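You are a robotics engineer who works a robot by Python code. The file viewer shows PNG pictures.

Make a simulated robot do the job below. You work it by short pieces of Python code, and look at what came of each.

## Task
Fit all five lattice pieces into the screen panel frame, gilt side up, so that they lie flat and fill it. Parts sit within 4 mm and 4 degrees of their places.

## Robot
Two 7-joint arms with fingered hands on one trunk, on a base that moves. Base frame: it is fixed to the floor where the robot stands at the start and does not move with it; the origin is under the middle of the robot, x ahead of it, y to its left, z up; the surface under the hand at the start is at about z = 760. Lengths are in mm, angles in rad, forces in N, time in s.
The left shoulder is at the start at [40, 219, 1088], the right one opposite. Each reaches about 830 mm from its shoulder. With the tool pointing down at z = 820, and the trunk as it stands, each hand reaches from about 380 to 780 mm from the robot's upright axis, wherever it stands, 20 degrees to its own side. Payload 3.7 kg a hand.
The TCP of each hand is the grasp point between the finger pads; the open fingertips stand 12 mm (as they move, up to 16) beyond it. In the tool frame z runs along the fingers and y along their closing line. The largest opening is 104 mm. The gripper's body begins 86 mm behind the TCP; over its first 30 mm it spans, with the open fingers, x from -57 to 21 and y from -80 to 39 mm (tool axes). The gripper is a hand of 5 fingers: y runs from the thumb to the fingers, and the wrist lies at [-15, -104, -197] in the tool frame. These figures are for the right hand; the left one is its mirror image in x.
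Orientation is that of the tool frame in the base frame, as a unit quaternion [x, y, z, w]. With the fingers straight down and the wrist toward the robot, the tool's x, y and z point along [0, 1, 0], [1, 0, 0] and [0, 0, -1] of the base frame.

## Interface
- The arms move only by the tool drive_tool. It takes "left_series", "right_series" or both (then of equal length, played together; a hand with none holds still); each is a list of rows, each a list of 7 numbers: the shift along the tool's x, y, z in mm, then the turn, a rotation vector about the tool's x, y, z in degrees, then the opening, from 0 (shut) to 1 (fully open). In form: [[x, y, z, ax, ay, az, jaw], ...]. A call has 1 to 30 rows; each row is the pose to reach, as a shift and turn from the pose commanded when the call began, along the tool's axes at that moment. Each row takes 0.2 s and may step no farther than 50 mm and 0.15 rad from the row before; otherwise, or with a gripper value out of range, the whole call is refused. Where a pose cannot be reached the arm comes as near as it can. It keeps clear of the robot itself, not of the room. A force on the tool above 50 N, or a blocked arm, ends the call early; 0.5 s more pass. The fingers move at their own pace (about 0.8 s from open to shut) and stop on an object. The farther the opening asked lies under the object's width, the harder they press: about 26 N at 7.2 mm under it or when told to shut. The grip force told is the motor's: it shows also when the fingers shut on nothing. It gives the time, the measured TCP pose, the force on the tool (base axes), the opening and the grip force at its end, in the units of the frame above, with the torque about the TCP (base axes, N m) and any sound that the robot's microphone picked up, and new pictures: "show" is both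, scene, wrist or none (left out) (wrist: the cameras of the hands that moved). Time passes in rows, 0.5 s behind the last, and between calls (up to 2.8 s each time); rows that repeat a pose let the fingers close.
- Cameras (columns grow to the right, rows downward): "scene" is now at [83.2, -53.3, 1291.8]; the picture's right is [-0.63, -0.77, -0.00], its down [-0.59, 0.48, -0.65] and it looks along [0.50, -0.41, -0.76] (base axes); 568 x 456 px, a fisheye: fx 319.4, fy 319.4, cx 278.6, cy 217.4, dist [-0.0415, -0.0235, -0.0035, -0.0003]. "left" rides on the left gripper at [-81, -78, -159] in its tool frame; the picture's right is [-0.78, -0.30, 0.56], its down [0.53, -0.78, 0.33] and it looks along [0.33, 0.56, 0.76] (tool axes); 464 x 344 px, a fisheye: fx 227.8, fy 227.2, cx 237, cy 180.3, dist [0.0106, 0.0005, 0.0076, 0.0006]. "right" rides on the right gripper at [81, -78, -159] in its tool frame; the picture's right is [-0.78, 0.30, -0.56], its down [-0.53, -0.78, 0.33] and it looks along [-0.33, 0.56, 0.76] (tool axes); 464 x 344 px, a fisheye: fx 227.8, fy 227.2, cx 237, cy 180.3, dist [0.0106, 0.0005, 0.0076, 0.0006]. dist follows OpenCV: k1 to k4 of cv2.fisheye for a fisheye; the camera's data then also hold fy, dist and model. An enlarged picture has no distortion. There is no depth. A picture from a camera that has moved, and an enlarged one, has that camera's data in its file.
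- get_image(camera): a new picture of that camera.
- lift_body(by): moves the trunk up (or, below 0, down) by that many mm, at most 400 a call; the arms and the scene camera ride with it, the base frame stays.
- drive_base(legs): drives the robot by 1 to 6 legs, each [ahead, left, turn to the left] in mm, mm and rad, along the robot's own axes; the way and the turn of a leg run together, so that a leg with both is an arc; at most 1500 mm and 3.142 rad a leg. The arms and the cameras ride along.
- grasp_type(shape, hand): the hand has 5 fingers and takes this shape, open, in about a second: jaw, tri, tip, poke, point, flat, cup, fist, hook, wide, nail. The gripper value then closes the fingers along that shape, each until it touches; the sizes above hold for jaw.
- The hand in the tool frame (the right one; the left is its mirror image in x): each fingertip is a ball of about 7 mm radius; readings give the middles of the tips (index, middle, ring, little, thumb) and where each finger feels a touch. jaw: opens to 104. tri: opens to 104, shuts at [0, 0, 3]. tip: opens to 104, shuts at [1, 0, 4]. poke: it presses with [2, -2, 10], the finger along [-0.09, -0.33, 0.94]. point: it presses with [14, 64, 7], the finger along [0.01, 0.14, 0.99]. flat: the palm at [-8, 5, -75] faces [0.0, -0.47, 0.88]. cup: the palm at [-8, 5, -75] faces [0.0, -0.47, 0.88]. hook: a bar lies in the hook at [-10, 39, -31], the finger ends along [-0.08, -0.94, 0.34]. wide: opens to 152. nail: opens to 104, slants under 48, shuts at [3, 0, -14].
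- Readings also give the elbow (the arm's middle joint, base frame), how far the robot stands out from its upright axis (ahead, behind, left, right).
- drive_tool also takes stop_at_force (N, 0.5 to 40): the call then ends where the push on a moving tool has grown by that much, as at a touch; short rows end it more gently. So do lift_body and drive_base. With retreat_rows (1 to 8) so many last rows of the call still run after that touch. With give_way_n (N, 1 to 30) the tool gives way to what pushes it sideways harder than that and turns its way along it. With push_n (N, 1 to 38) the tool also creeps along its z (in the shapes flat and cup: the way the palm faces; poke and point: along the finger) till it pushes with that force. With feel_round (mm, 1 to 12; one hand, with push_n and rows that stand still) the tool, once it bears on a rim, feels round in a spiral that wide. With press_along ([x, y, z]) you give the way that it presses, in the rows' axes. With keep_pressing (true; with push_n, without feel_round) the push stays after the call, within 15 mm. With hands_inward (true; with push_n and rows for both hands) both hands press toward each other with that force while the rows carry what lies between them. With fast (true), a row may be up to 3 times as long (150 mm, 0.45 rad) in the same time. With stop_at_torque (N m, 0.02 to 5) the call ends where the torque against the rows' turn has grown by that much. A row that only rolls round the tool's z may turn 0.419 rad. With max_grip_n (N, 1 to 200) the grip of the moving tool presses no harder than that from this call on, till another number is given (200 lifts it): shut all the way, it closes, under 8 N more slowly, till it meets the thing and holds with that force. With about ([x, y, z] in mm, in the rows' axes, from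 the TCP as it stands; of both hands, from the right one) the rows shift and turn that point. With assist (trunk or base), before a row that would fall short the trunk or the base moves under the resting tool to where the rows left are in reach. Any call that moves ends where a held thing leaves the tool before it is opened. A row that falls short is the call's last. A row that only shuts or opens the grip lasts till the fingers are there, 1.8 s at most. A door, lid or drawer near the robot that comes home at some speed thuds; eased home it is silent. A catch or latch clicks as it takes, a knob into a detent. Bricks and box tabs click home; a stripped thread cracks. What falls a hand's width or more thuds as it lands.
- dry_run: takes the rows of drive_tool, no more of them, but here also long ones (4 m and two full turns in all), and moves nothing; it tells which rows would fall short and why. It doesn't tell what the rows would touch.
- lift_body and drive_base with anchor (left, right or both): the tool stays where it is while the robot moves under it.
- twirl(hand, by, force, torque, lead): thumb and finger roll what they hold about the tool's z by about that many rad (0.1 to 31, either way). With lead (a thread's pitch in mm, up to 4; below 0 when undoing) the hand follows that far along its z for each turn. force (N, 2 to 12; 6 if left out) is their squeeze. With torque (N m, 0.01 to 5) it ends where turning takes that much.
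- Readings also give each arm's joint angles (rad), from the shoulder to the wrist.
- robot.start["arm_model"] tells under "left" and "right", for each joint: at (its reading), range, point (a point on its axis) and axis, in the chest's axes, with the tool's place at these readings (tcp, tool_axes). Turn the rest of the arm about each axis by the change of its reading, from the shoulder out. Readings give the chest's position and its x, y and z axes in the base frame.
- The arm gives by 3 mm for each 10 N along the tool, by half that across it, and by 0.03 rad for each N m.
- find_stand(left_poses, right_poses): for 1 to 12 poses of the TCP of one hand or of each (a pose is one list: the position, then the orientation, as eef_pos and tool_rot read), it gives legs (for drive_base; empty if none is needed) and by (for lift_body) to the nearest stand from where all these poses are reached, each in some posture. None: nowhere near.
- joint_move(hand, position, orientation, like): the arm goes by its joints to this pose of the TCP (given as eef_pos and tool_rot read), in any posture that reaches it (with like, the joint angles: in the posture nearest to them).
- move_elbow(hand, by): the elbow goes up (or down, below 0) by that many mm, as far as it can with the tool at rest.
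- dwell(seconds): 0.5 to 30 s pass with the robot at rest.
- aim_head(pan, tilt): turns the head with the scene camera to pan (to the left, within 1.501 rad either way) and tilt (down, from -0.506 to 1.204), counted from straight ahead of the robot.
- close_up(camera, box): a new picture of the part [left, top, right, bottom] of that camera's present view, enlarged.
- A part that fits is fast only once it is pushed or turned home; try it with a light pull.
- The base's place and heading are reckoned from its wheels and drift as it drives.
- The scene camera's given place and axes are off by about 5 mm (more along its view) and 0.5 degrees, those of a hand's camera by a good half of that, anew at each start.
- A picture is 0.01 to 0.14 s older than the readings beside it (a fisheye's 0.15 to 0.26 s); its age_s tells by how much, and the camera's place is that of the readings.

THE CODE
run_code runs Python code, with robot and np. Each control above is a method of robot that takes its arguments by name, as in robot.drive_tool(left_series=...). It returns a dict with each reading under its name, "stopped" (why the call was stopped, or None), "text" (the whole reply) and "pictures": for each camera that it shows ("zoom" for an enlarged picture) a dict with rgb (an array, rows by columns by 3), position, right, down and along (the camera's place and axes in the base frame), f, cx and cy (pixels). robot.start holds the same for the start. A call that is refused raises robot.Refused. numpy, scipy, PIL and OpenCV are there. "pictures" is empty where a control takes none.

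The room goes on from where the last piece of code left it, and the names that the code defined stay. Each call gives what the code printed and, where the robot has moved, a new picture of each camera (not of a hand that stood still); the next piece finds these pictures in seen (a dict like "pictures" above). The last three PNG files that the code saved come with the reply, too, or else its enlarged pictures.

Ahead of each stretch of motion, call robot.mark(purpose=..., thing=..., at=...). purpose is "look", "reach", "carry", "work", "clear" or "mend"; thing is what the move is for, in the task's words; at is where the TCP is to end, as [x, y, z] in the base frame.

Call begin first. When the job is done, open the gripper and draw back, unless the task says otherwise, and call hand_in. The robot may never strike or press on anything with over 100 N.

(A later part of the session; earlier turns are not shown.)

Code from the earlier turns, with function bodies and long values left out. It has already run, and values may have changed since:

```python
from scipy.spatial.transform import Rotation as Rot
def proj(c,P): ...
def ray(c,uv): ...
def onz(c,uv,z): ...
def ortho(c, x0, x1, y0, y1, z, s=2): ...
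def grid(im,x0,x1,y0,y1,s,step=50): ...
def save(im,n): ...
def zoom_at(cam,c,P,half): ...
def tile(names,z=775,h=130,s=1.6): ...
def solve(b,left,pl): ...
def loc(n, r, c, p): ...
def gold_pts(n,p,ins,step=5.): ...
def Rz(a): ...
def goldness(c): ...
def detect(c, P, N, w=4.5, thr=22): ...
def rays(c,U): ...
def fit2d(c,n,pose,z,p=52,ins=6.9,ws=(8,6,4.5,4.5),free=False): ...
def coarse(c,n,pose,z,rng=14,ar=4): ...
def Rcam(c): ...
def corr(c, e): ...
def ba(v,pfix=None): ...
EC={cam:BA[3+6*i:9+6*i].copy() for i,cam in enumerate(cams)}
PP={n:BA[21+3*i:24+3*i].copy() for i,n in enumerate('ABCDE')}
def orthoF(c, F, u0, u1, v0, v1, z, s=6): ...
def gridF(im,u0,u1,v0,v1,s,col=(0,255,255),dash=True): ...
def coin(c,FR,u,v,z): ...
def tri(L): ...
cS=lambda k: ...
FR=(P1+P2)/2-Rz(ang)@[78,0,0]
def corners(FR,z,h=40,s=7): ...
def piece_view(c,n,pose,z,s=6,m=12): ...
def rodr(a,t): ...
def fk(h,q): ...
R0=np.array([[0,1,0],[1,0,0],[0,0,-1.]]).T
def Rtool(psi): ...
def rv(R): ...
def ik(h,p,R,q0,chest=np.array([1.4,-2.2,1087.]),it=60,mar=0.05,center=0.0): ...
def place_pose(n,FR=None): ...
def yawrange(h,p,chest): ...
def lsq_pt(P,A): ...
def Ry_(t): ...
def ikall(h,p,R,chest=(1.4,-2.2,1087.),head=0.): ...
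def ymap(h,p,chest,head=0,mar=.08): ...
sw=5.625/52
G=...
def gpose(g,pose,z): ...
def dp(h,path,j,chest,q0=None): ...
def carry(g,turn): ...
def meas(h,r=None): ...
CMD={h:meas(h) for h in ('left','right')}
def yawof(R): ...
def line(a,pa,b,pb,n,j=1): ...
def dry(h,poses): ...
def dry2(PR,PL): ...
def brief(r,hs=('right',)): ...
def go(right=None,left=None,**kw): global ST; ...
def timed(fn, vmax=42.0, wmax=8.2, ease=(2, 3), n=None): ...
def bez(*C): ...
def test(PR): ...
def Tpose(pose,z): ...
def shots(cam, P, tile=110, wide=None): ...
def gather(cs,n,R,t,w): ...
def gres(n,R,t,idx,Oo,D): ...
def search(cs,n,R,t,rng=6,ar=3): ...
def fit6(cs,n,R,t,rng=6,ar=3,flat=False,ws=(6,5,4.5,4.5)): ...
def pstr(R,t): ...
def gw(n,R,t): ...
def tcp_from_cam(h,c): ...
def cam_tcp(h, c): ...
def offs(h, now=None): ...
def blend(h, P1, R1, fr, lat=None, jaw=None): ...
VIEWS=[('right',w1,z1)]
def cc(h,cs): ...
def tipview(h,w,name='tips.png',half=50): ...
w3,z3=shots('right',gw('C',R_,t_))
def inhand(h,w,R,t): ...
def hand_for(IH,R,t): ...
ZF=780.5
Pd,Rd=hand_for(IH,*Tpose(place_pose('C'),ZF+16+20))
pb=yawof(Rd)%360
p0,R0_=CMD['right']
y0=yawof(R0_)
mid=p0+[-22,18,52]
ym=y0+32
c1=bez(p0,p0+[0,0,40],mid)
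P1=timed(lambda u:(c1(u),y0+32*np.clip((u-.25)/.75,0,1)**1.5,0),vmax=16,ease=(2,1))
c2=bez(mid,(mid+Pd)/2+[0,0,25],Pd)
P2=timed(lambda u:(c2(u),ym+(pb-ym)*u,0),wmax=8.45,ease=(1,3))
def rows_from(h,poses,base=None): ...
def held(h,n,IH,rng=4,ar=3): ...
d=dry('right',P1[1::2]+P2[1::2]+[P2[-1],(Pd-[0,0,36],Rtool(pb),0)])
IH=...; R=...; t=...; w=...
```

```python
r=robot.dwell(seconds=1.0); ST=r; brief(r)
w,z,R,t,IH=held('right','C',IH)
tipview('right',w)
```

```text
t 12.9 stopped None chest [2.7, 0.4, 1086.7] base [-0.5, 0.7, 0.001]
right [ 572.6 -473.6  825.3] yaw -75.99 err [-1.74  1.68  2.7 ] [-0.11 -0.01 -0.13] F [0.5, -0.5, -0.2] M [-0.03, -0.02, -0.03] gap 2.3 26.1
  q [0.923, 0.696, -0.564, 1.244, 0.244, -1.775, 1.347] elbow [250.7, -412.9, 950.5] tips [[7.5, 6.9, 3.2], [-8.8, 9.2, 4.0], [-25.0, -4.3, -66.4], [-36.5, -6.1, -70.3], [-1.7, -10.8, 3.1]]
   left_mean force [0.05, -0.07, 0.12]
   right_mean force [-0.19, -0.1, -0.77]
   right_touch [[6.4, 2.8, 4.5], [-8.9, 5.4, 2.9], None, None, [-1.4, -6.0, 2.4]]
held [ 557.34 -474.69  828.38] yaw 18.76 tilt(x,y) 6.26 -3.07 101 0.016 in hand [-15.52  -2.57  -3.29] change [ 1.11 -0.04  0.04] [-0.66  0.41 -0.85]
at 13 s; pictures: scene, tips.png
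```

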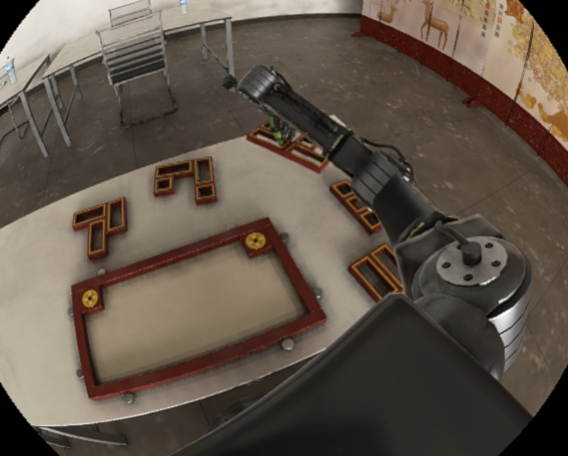

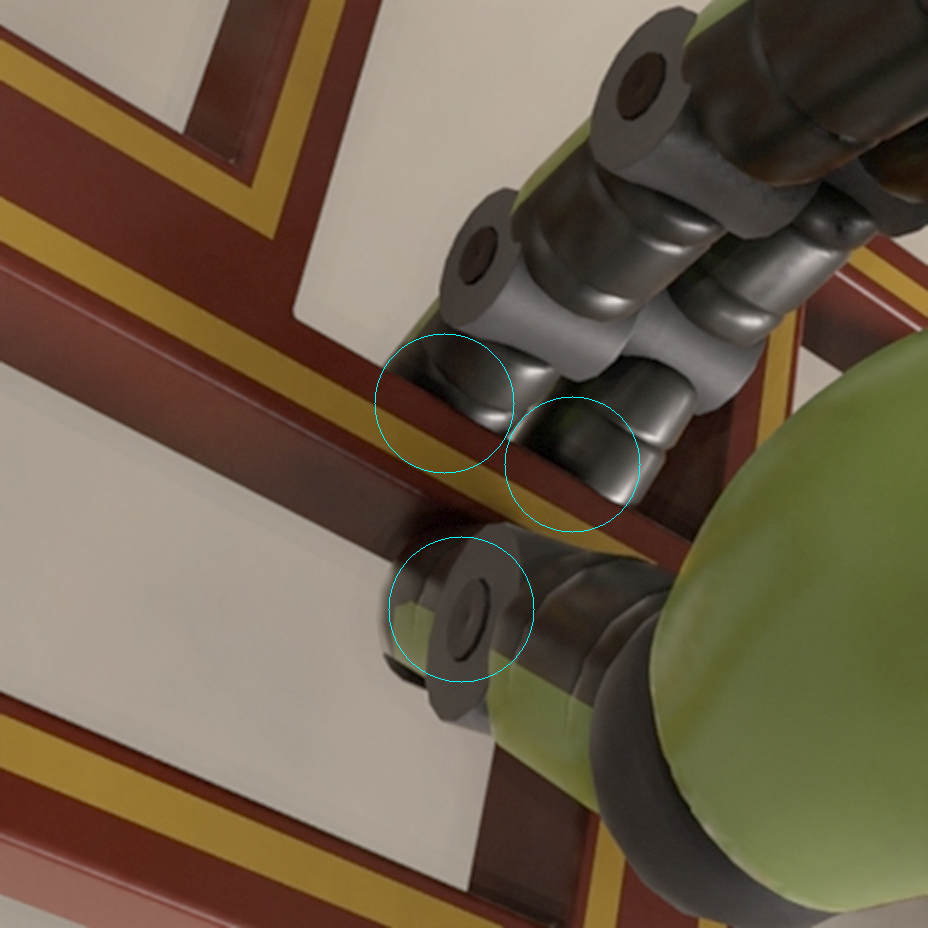

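```python
def hand_level(IH,pose,z):
    # hand upright, piece centroid over pose, piece yaw as pose
    R=Rtool(0)@IH[0]; psi=pose[2]-np.degrees(np.arctan2(R[1,0],R[0,0]))
    return np.array([pose[0],pose[1],z])-Rtool(psi)@IH[1],psi
Pd,pb=hand_level(IH,place_pose('C'),ZF+16+26); pb%=360; print(Pd,pb)
mid=CMD['right'][0]; ym=yawof(CMD['right'][1])
c2=bez(mid,(mid+Pd)/2+[0,0,30],Pd)
P2=timed(lambda u:(c2(u),ym+(pb-ym)*u,0),wmax=8.55,ease=(1,3)); print(len(P2))
if len(P2)>30: P2=timed(lambda u:(c2(u),ym+(pb-ym)*u,0),wmax=8.55,ease=(1,2)); print(len(P2))
d=dry('right',P2); print(d)
if d.startswith('every'):
    r=go(right=P2,max_grip_n=10)
    w,z,R,t,IH=held('right','C',IH,rng=6,ar=6)
    tipview('right',w)
```

```text
[ 404.11 -147.26  819.21] 160.72634346554543
30
every row is in reach
right fingertips at the last pose, as now bent (base frame): [[394.0, -151.0, 818.0], [397.0, -134.0, 818.0], [415.0, -123.0, 888.0], [421.0, -113.0, 892.0], [414.0, -148.0, 819.0]]
t 15.2 stopped stopped in row 10 (right hand): the held thing left the tool; the commanded pose is now the measured one chest [2.4, 0.0, 1086.4] base [-0.5, 0.7, 0.001]
right [ 527.3 -384.3  836.6] yaw -11.93 err [0. 0. 0.] [0. 0. 0.] F [0.1, -0.1, -0.4] M [-0.02, 0.01, 0.02] gap 0.0 6.0
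  q [0.635, 1.012, -0.482, 1.782, 0.778, -1.349, 0.644] elbow [160.3, -482.7, 957.7] tips [[8.2, 5.0, 4.0], [-7.4, 4.2, 3.8], [-24.4, -7.0, -55.2], [-36.2, -9.3, -61.9], [0.0, -6.6, 2.7]]
   right joints allow a turn about the tool's z of [2.793, -2.269]
   stopped in row 10 (right hand) the held thing left the tool; the commanded pose is now the measured one
held [ 515.66 -398.73  831.36] yaw 79.15 tilt(x,y) 0.02 -0.71 35 0.02 in hand [-16.6   -8.44   3.25] change [-1.08 -5.87  6.53] [-5.92 -4.28  4.05]
at 15 s; pictures: scene, right, tips.png
```

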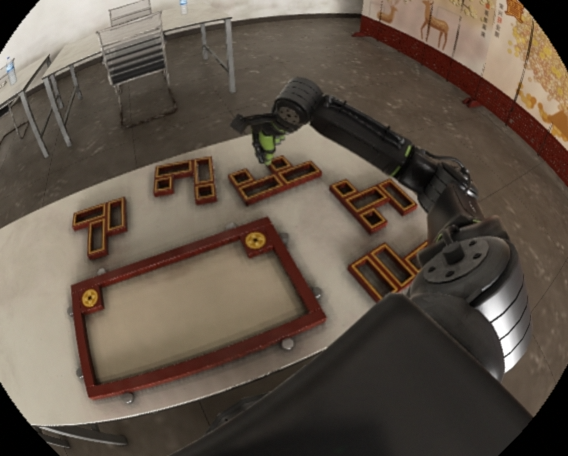

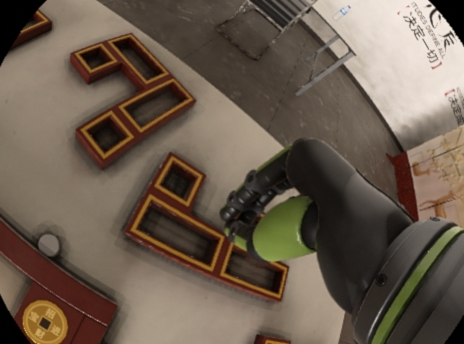

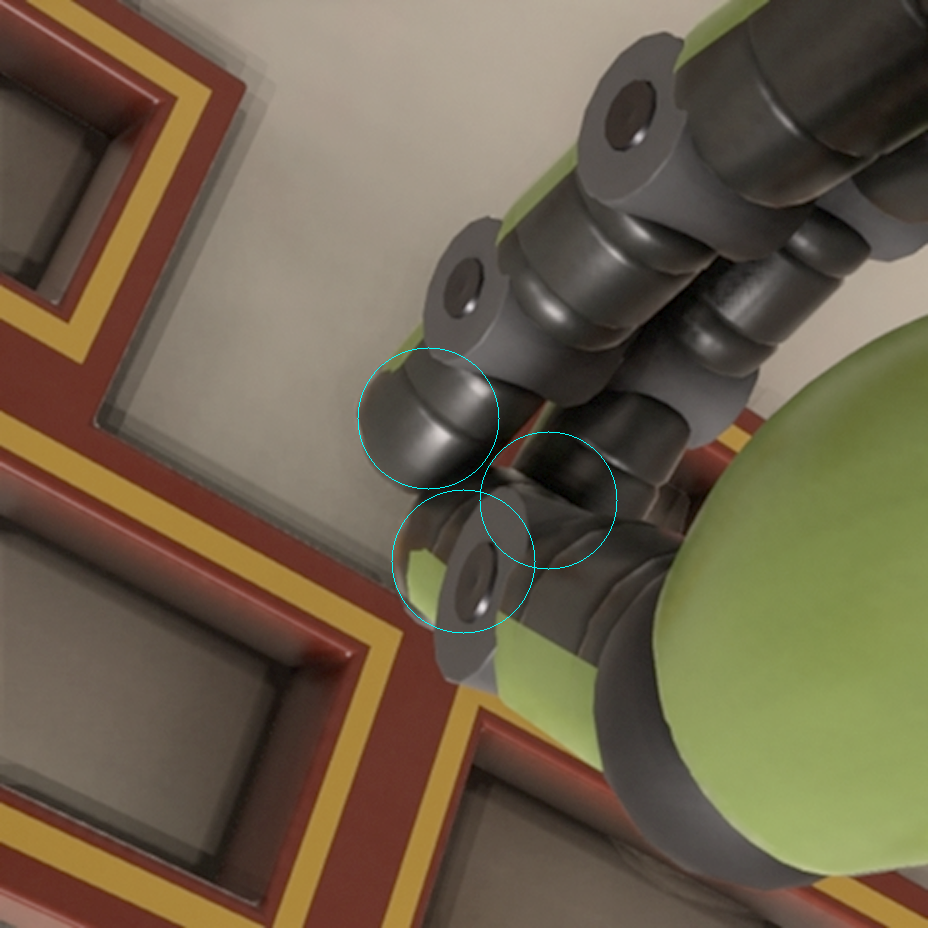

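```python
ws=robot.get_image(camera='scene')['pictures']['scene']
cS_=corr(ws,EC['scene'])
pc=coarse(cS_,'C',[545,-420,78],777,rng=40,ar=10); print(pc)
w,z=shots('scene',gw('C',*Tpose(pc,777)),tile=100)
R,t,ob,sd=fit6(cc('scene',z),'C',*Tpose(pc,777)); print('scene',pstr(R,t),len(ob[0]),sd)
w4,z4=shots('right',np.vstack([gw('C',R,t),gw('B',*Tpose(PP['B'],777))]))
R,t,ob,sd=fit6(cc('right',z4),'C',R,t); print('right',pstr(R,t),len(ob[0]),sd)
PP['C']=np.array([t[0],t[1],np.degrees(np.arctan2(R[1,0],R[0,0]))])
Rb,tb,ob,sd=fit6(cc('right',z4),'B',*Tpose(PP['B'],777)); print('B',pstr(Rb,tb),len(ob[0]),sd,PP['B'])
for k in range(11): print(k+1,P2[k][0],round(yawof(P2[k][1]),1))
save(grid(ortho(cS_,100,780,-660,220,777,1.2),100,780,-660,220,1.2),'o.png')
```

```text
(np.float64(529.0), np.float64(-404.5), np.float64(80.0))
scene [ 525.9  -403.66  777.57] yaw 80.09 tilt(x,y) -0.05 0.02 180 0.011823124492847973
right [ 525.5  -404.67  775.27] yaw 79.11 tilt(x,y) 0.16 0.20 125 0.032705441642971775
B [ 672.07 -244.46  775.32] yaw -27.45 tilt(x,y) 0.19 0.18 197 0.025428298941510264 [ 668.95 -240.94  -26.5 ]
1 [ 571.3  -469.42  823.59] -71.6
2 [ 565.22 -457.71  825.46] -63.2
3 [ 559.14 -445.99  827.18] -54.7
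4 [ 553.06 -434.28  828.74] -46.3
5 [ 546.98 -422.56  830.15] -37.8
6 [ 540.9  -410.85  831.41] -29.4
7 [ 534.82 -399.13  832.51] -20.9
8 [ 528.74 -387.42  833.46] -12.5
9 [ 522.67 -375.7   834.26] -4.0
10 [ 516.59 -363.99  834.9 ] 4.4
11 [ 510.51 -352.27  835.39] 12.9
at 15 s; pictures: o.png
```

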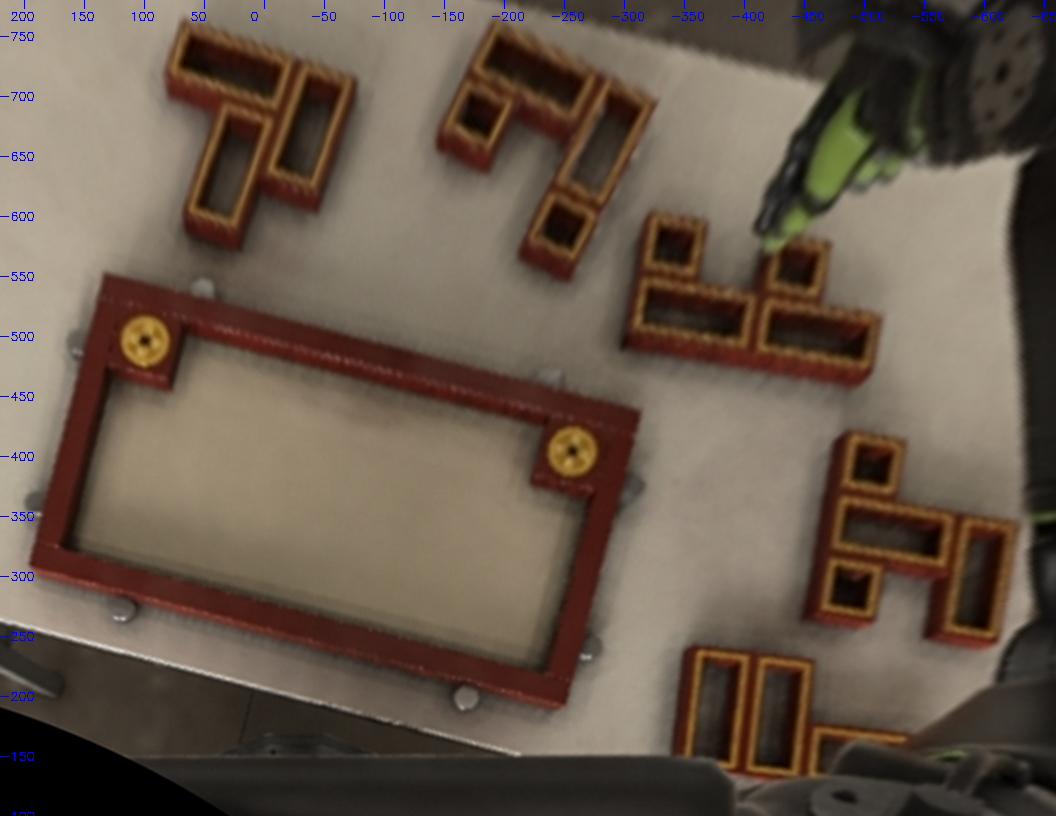

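```python
PP['C']=np.array([525.9,-403.7,80.1]); G['C_notch']=('C',1.05,.5-sw,-90,9.75)
a,pa=gpose('C_notch',PP['C'],776); print(a,pa,CMD['right'][0])
robot.mark(purpose='mend',thing='lattice piece C',at=list(map(float,a)))
r=go(right=blend('right',a,Rtool(pa),[.08,.22,.4,.58,.75,.88,.96,1],[.3,.65,.92,1,1,1,1,1],.24),stop_at_force=4,max_grip_n=200)
def onpiece(h,n,g,pose,z=776.5,rng=5,ar=3):
    R_,t_=Tpose(pose,z); w,zz=shots(h,gw(n,R_,t_))
    R,t,ob,sd=fit6(cc(h,zz),n,R_,t_,rng=rng,ar=ar); print(n,pstr(R,t),len(ob[0]),round(sd,3))
    p,Rt=cam_tcp(h,w); print('tcp by cam',p,round(yawof(Rt),2),'read',meas(h)[0])
    _,r_,c_,a_,_=G[g]; Rg=R@Rz(a_)@R0
    print('tips from wall middle, top (tool axes):',*[(p+Rt@ST[h+'_fingertips'][k]-t-R@loc(n,r_,c_,52))@Rg for k in (0,1,4)])
    return w,zz,R,t
w,z,R,t=onpiece('right','C','C_notch',PP['C']); VIEWS.append(('right',w,z))
tipview('right',w)
```

```text
[ 531.43 -389.71  776.  ] -9.900000000000006 [ 527.3 -384.3  836.6]
t 18.2 stopped None chest [2.1, -0.1, 1086.4] base [-0.5, 0.7, 0.001]
right [ 530.8 -390.4  775.8] yaw -10.39 err [-0.63 -0.69 -0.2 ] [-0.32  0.03 -0.49] F [-0.1, -0.3, 0.0] M [0.01, -0.01, 0.0] gap 22.2 0.1
  q [0.532, 0.983, -0.504, 1.698, 0.723, -1.187, 0.609] elbow [148.8, -478.6, 938.6] tips [[8.1, 19.4, 4.5], [-8.5, 19.2, 3.6], [-24.4, -7.0, -55.2], [-35.8, -7.3, -62.6], [-0.2, -20.9, 2.6]]
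   right joints allow a turn about the tool's z of [2.618, -2.094]
C [ 524.29 -403.36  775.2 ] yaw 80.15 tilt(x,y) 0.13 0.12 102 0.023
tcp by cam [ 530.86 -390.09  775.41] -10.35 read [ 530.8 -390.4  775.8]
tips from wall middle, top (tool axes): [ 7.37 20.65  4.26] [-9.22 20.3   3.28] [ -0.57 -19.73   2.49]
at 18 s; pictures: scene, right, tips.png
```

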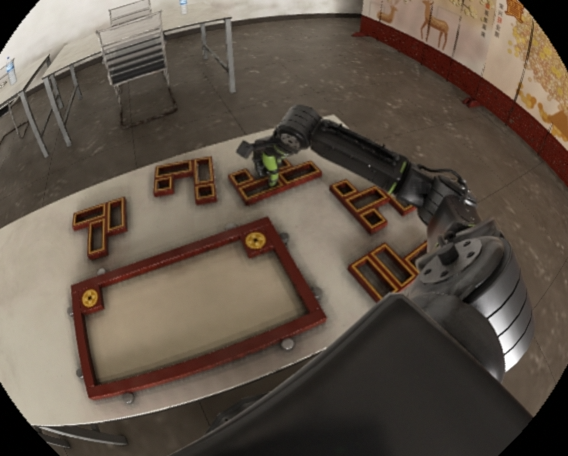

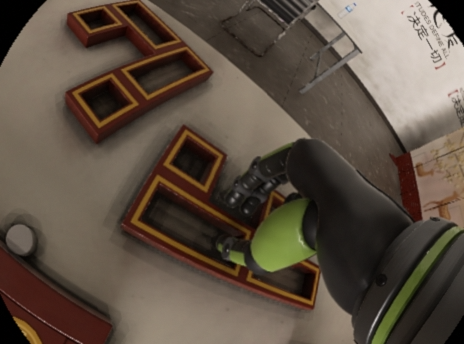

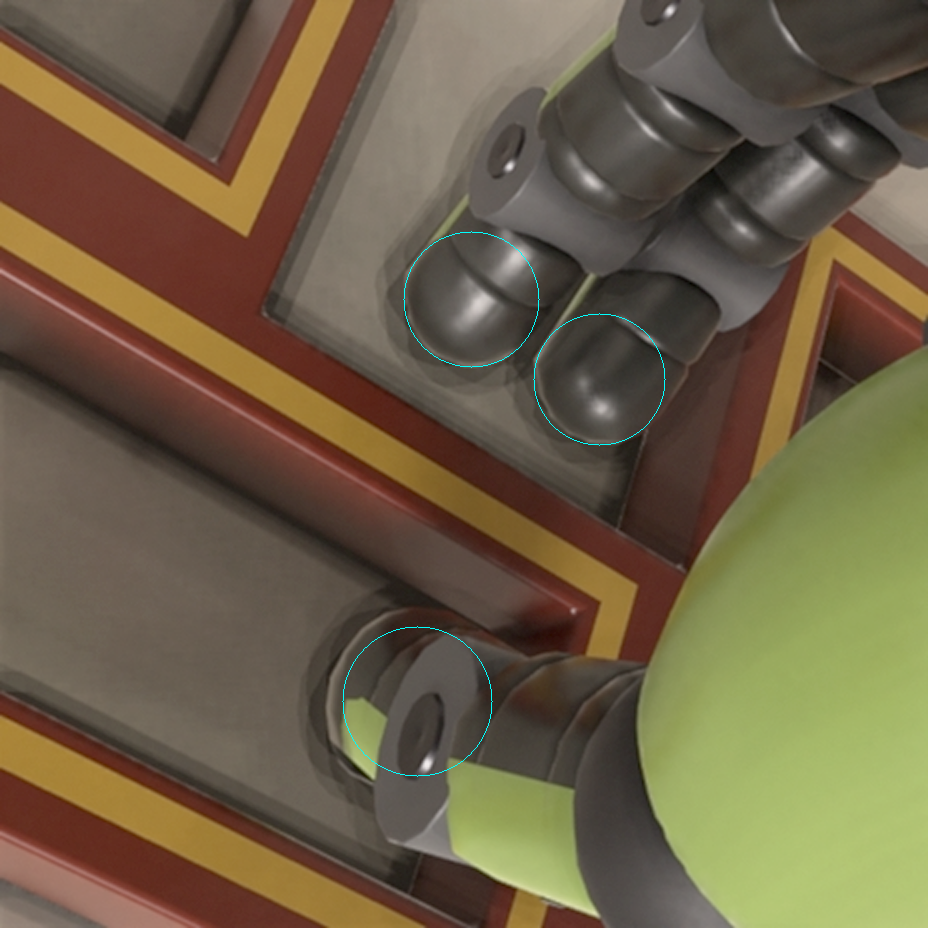

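```python
p0,R0_=CMD['right']; sh=R0_@[0,-.4,0]
rows=[(p0+sh+[0,0,-d],R0_,.24) for d in (1.8,3.2,4.3,5.2,6,6.8,7.6,8.4,9.2)]
rows.append((rows[-1][0]+[0,0,1.5],R0_,.24))
r=go(right=rows,stop_at_force=2,retreat_rows=1); print(r['text'].split('\n')[-3:])
w,z,R,t=onpiece('right','C','C_notch',PP['C']); VIEWS.append(('right',w,z))
tipview('right',w)
```

```text
t 20.2 stopped None chest [2.0, 0.0, 1086.4] base [-0.5, 0.7, 0.001]
right [ 529.4 -390.4  773.4] yaw -10.39 err [-1.64 -0.76  5.1 ] [-0.31  0.19 -0.49] F [0.4, -0.3, -0.3] M [-0.01, -0.01, 0.02] gap 25.1 0.1
  q [0.525, 0.983, -0.504, 1.698, 0.719, -1.18, 0.611] elbow [146.6, -476.9, 939.0] tips [[8.5, 20.2, 4.1], [-8.5, 19.2, 3.6], [-24.4, -7.0, -55.2], [-35.8, -7.3, -62.6], [-0.2, -20.9, 2.6]]
   right joints allow a turn about the tool's z of [2.618, -2.094]
   a touch in row 5; it went on from row 10 
['chest position: [2.0, 0.0, 1086.4]', 'chest axes: [[1.0, 0.0, -0.0014], [0.0, 1.0, 0.0001], [0.0014, -0.0001, 1.0]]', 'head pan, tilt: [-0.686, 0.867]']
C [ 524.96 -405.43  777.76] yaw 80.28 tilt(x,y) 0.01 0.04 93 0.016
tcp by cam [ 530.45 -391.02  772.89] -10.18 read [ 529.4 -390.4  773.4]
tips from wall middle, top (tool axes): [ 8.72 20.22  8.95] [-8.27 19.08  8.37] [  0.35 -20.95   7.55]
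at 20 s; pictures: scene, right, tips.png
```

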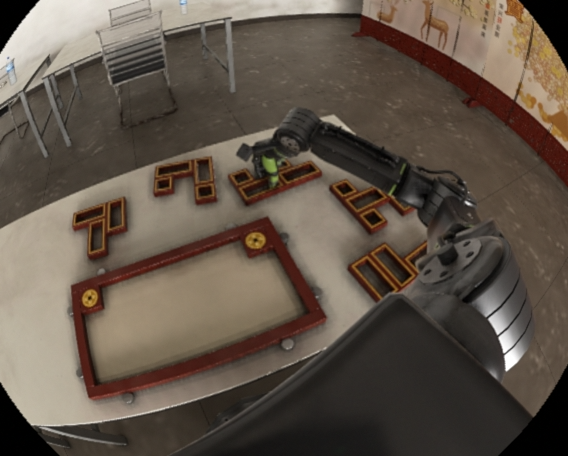

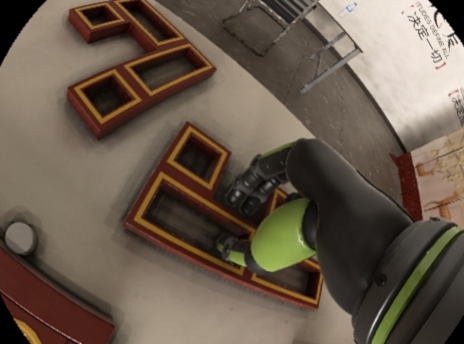

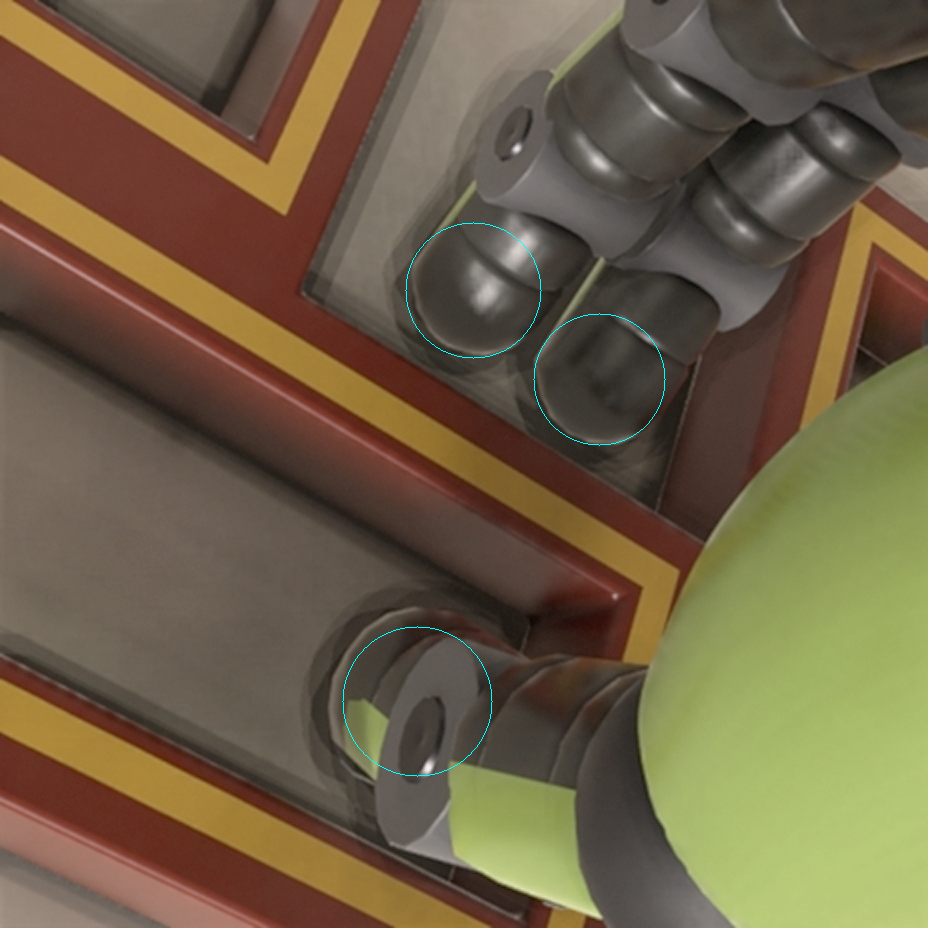

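```python
CMD['right']=(meas('right')[0],CMD['right'][1])
IH=inhand('right',w,R,t)
p0,R0_=CMD['right']; J=.045
r=go(right=[(p0,R0_,J),(p0,R0_,J),(p0+[0,0,4],R0_,J),(p0+[0,0,11],R0_,J),(p0+[0,0,16],R0_,J)])
w,z,R,t,IH=held('right','C',IH,rng=5,ar=8)
tipview('right',w)
```

```text
t 22.3 stopped None chest [2.2, -0.1, 1086.4] base [-0.5, 0.7, 0.001]
right [ 530.2 -389.9  789.6] yaw -10.46 err [0.8 0.5 0.2] [-0.32  0.03 -0.56] F [0.3, 0.2, -1.7] M [-0.03, 0.01, -0.03] gap 4.3 2.8
  q [0.55, 0.993, -0.496, 1.717, 0.74, -1.218, 0.607] elbow [151.4, -482.6, 944.5] tips [[8.5, 8.4, 4.8], [-9.3, 10.1, 4.0], [-25.3, -6.1, -64.7], [-36.4, -6.5, -69.8], [-0.3, -12.4, 2.9]]
   right_touch [[7.8, 3.0, 3.9], [-8.7, 3.7, 3.9], None, None, [-0.4, -6.2, 3.1]]
   right joints allow a turn about the tool's z of [1.222, -2.094]
held [ 525.47 -403.13  792.66] yaw 83.58 tilt(x,y) 1.50 2.06 98 0.016 in hand [-14.95  -3.11  -4.33] change [ 0.23 -0.27  0.49] [ 2.25  1.08 -3.55]
at 22 s; pictures: scene, right, tips.png
```

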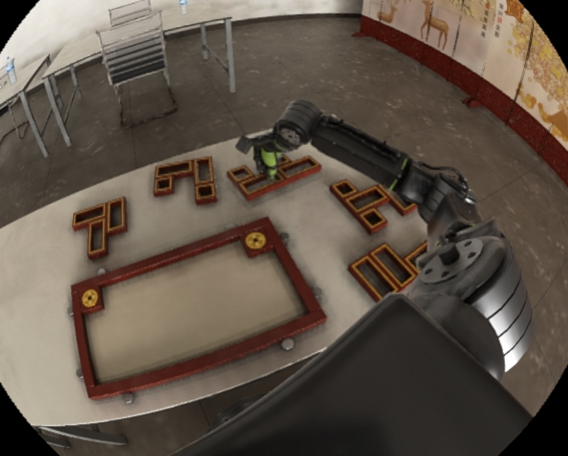

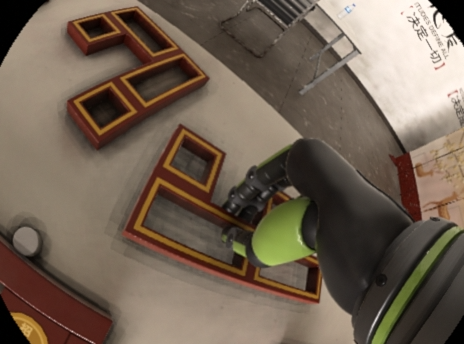

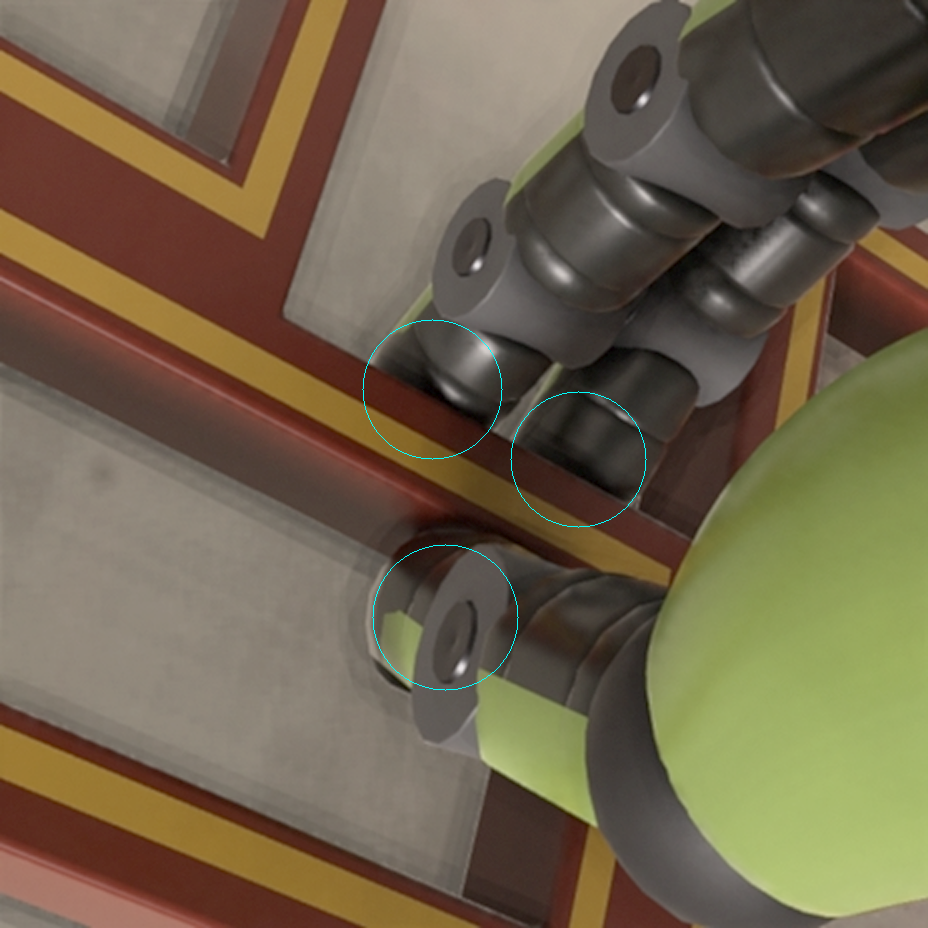

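```python
p0,R0_=CMD['right']; J=.012
r=go(right=[(p0,R0_,J),(p0+[0,0,3],R0_,J),(p0+[0,0,8],R0_,J),(p0+[-1,2,14],R0_,J),(p0+[-3,5,19],R0_,J)])
w,z,R,t,IH=held('right','C',IH,rng=5,ar=8)
tipview('right',w)
```

```text
t 24.0 stopped None chest [2.1, 0.0, 1086.4] base [-0.5, 0.7, 0.001]
right [ 527.7 -386.2  806.9] yaw -10.39 err [ 1.3 -0.8 -1.5] [-0.41 -0.05 -0.49] F [0.6, -0.2, -0.1] M [0.01, -0.02, 0.0] gap 2.9 25.9
  q [0.574, 1.004, -0.487, 1.756, 0.754, -1.269, 0.618] elbow [151.8, -484.2, 947.2] tips [[13.7, 6.2, 4.2], [-10.9, 8.5, 2.6], [-25.2, -3.9, -65.3], [-37.3, -4.7, -70.4], [1.4, -10.6, 3.1]]
   right_touch [[14.1, 2.2, 4.1], [-11.6, 4.5, 4.0], None, None, [1.7, -7.2, 3.1]]
   right joints allow a turn about the tool's z of [2.793, -2.269]
held [ 521.09 -397.74  809.26] yaw 84.32 tilt(x,y) 6.27 2.58 95 0.018 in hand [-13.72  -3.46  -2.73] change [ 1.23 -0.35  1.6 ] [ 1.33  4.77 -0.74]
at 24 s; pictures: scene, right, tips.png
```

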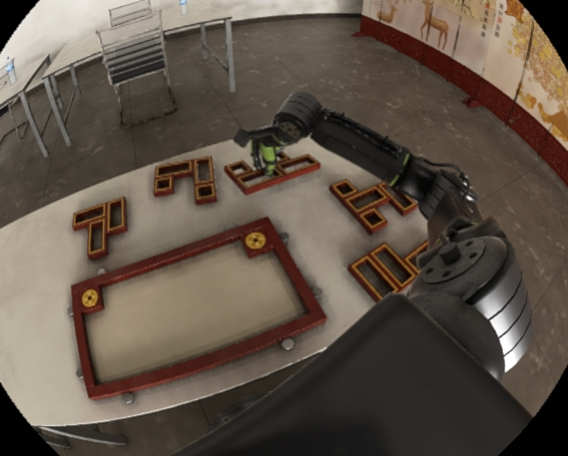

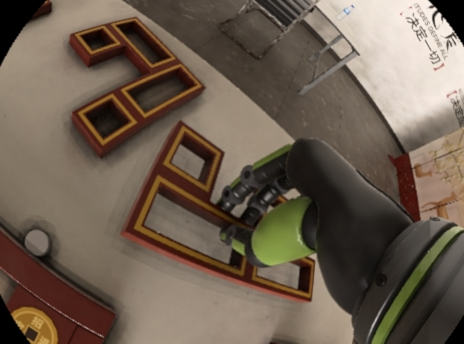

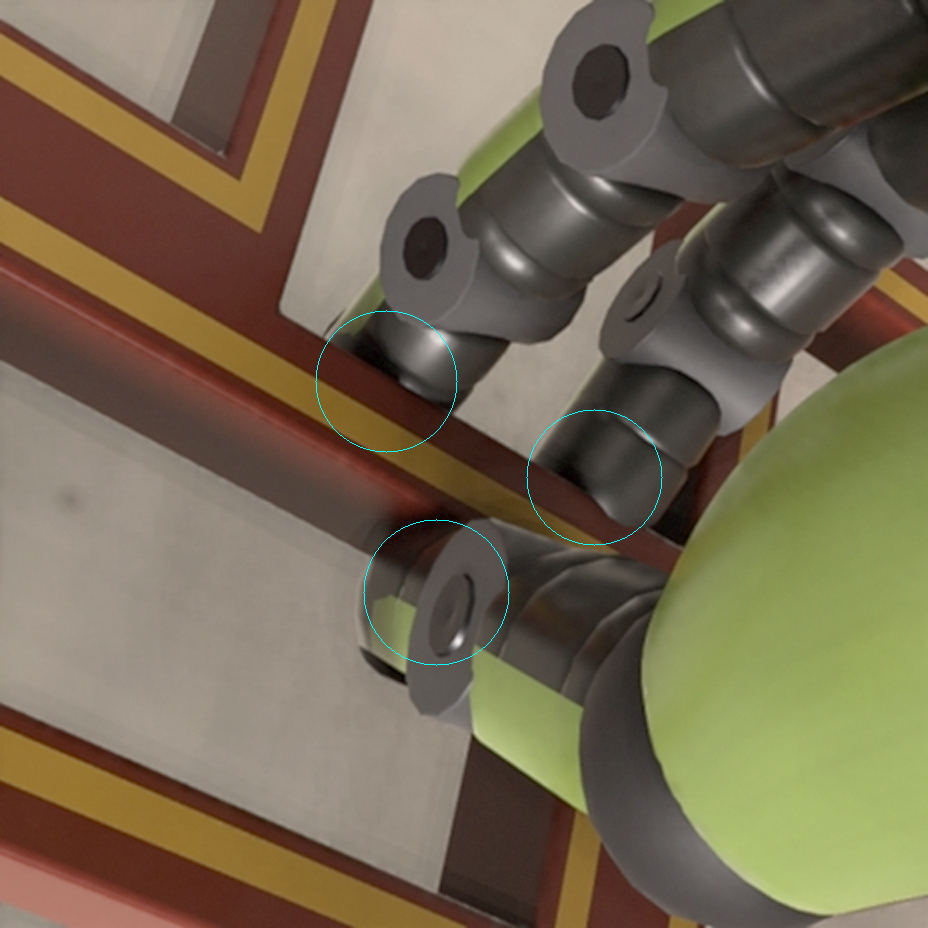

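```python
p0,R0_=CMD['right']; dz=meas('right')[0][2]-773.4; Js=.012; J=.04
rows=[(p0-[0,0,d],R0_,Js) for d in (6,15,23,28,dz-2.5)]
pg=p0-[0,0,dz]
rows+=[(p0-[0,0,dz-2.5],R0_,.14),(pg,R0_,.14),(pg,R0_,.14),(pg,R0_,J),(pg,R0_,J)]
rows+=[(pg+[0,0,d],R0_,J) for d in (3,8,14,20,25,29,32,34)]
r=go(right=rows)
w,z,R,t,IH=held('right','C',IH,rng=6,ar=8)
tipview('right',w)
```

```text
t 28.9 stopped None chest [2.2, -0.1, 1086.4] base [-0.5, 0.7, 0.001]
right [ 527.9 -384.3  808.9] yaw -10.39 err [1.5 1.1 0. ] [-0.41 -0.05 -0.49] F [0.8, 0.2, -0.8] M [0.01, -0.02, 0.01] gap 6.4 11.1
  q [0.576, 1.0, -0.482, 1.758, 0.754, -1.278, 0.618] elbow [152.0, -481.3, 944.8] tips [[7.2, 9.7, 4.1], [-8.7, 9.4, 3.0], [-24.7, -3.8, -66.2], [-36.8, -5.8, -69.5], [0.7, -11.5, 2.9]]
   right_touch [[8.0, 4.0, 4.0], [-9.3, 4.5, 3.4], None, None, [-0.3, -5.9, 3.0]]
   right joints allow a turn about the tool's z of [2.793, -2.269]
held [ 522.64 -397.61  812.5 ] yaw 79.16 tilt(x,y) 1.33 2.09 97 0.018 in hand [-14.32  -3.65  -2.68] change [-0.6  -0.19  0.05] [-0.98 -5.19  5.2 ]
at 29 s; pictures: scene, right, tips.png
```

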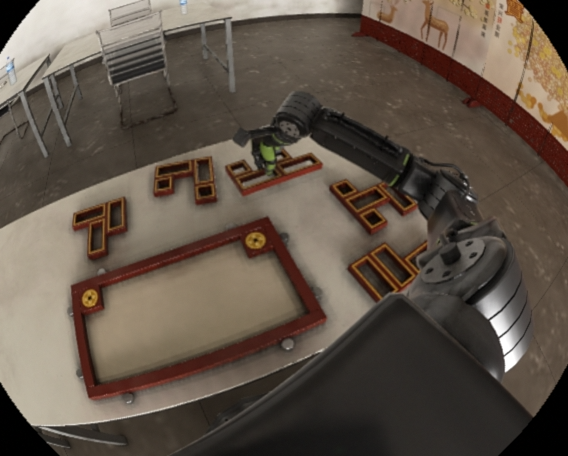

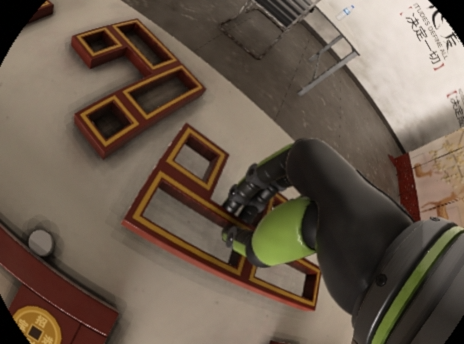

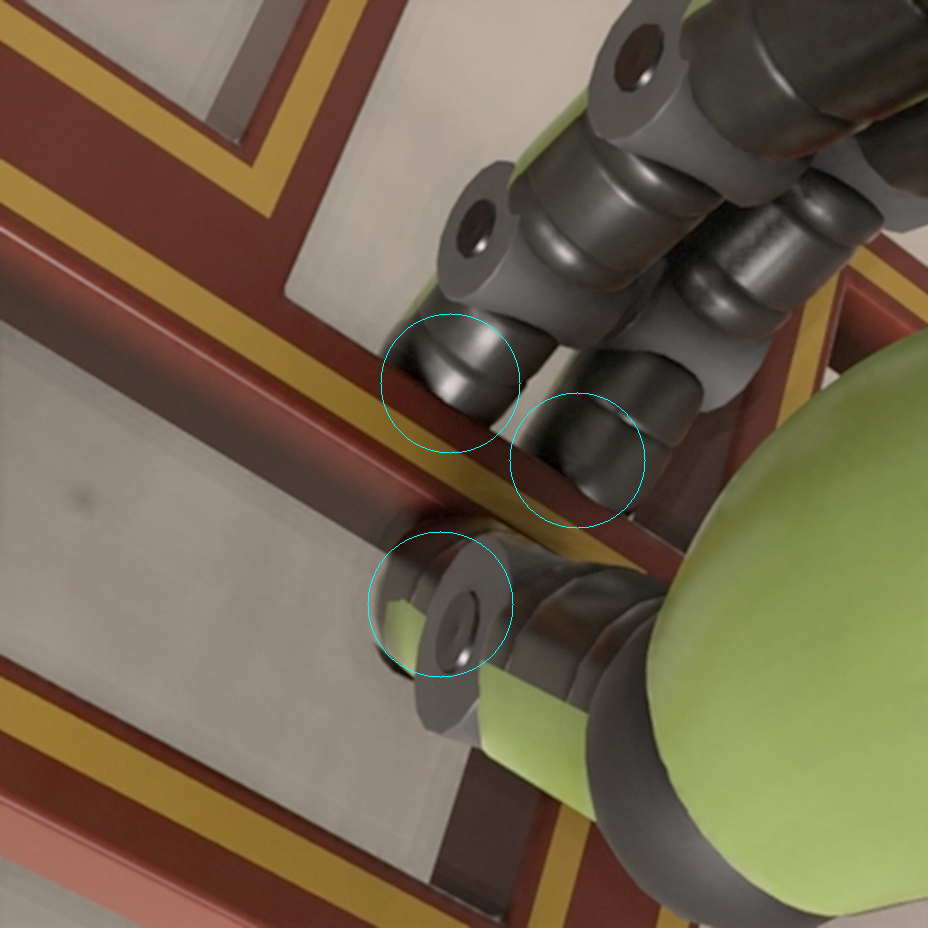

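```python
r=robot.dwell(seconds=1.5); ST=r; brief(r)
w,z,R,t,IH=held('right','C',IH)
tipview('right',w)
```

```text
t 30.4 stopped None chest [2.1, -0.1, 1086.4] base [-0.5, 0.7, 0.001]
right [ 527.8 -384.4  808.7] yaw -10.39 err [ 1.4  1.  -0.2] [-0.41 -0.05 -0.49] F [-0.6, 0.3, -1.3] M [0.0, 0.01, 0.0] gap 8.1 13.5
  q [0.574, 1.0, -0.482, 1.758, 0.754, -1.276, 0.618] elbow [152.0, -481.3, 944.8] tips [[7.2, 9.7, 4.1], [-9.1, 9.7, 2.9], [-24.7, -3.8, -66.2], [-36.8, -5.8, -69.5], [0.1, -11.4, 2.2]]
   left_mean force [-0.12, 0.01, 0.07]
   right_mean force [0.14, 0.07, -1.04]
   right_touch [[7.8, 4.5, 2.9], [-8.5, 4.7, 2.3], None, None, [0.6, -5.0, 2.3]]
held [ 523.08 -398.02  811.75] yaw 80.66 tilt(x,y) 3.32 1.19 101 0.016 in hand [-14.6   -3.08  -2.03] change [-0.28  0.57  0.65] [-0.6   2.19 -1.48]
at 30 s; pictures: scene, tips.png
```

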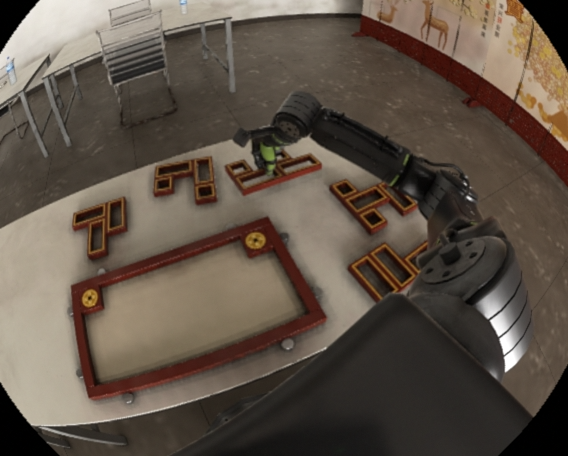

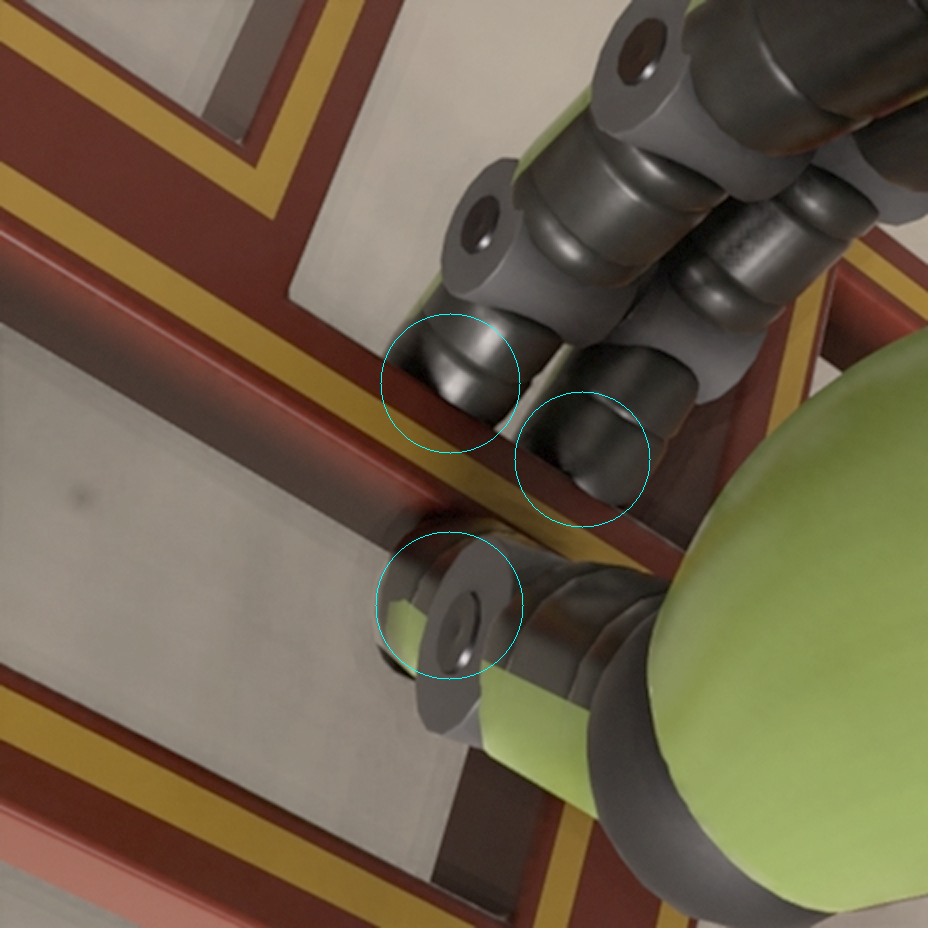

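```python
def Rtl(psi,ax=0,ay=0): return Rtool(psi)@Rot.from_rotvec(np.radians([ax,ay,0])).as_matrix()
def lean(rows,fn):
    n=len(rows); return [(p,R@Rot.from_rotvec(np.radians(fn((i+1)/n))).as_matrix(),j) for i,(p,R,j) in enumerate(rows)]
def shifted(n,du=0,dv=0,da=0):
    q=place_pose(n); d=Rz(FR[2])@[du,dv,0]; return q+[d[0],d[1],da]
Pd,pb=hand_level(IH,shifted('C',-4,4),ZF+16+17); pb%=360; print(Pd,pb)
mid=CMD['right'][0]; ym=yawof(CMD['right'][1])
c2=bez(mid,mid+(Pd-mid)*.25+[0,0,25],mid+(Pd-mid)*.8+[0,0,22],Pd)
P2=timed(lambda u:(c2(u),ym+(pb-ym)*u,J),wmax=8.45,ease=(2,2)); print(len(P2))
P2=lean(P2,lambda u:[0,-(3.3*min(1,u*3)+2.5*u),0])
d=dry('right',P2); print(d)
if d.startswith('every'):
    robot.mark(purpose='carry',thing='lattice piece C',at=list(map(float,Pd-[0,0,33])))
    r=go(right=P2)
    w,z,R,t,IH=held('right','C',IH,rng=6,ar=6)
    tipview('right',w)
```

```text
[ 401.92 -141.82  811.47] 164.45358459768988
23
every row is in reach
right fingertips at the last pose, as now bent (base frame): [[394.0, -146.0, 805.0], [397.0, -129.0, 806.0], [413.0, -124.0, 878.0], [418.0, -114.0, 883.0], [415.0, -144.0, 808.0]]
t 36.2 stopped None chest [0.6, 1.4, 1087.6] base [-0.5, 0.7, 0.001]
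right [ 404.9 -141.7  810.9] yaw 163.96 err [ 2.98  0.12 -0.57] [-0.32 -0.04 -0.49] F [0.2, 0.7, -0.7] M [-0.01, 0.01, -0.02] gap 6.3 7.9
  q [1.194, 0.602, -1.253, 1.52, 1.892, -1.815, -1.932] elbow [295.9, -380.8, 994.0] tips [[9.7, 8.7, 3.6], [-9.1, 9.7, 2.9], [-24.7, -3.8, -66.2], [-36.8, -5.8, -69.5], [-0.2, -11.9, 2.8]]
   right_touch [[9.0, 4.2, 4.5], [-9.3, 4.2, 4.1], None, None, [0.4, -6.0, 3.3]]
   right joints allow a turn about the tool's z of [4.363, -1.396]
held [ 411.02 -127.95  811.47] yaw -104.23 tilt(x,y) 0.28 -2.23 96 0.016 in hand [-14.84  -3.41  -1.09] change [-0.25 -0.33  0.94] [-0.1   1.19 -0.69]
at 36 s; pictures: scene, right, tips.png
```

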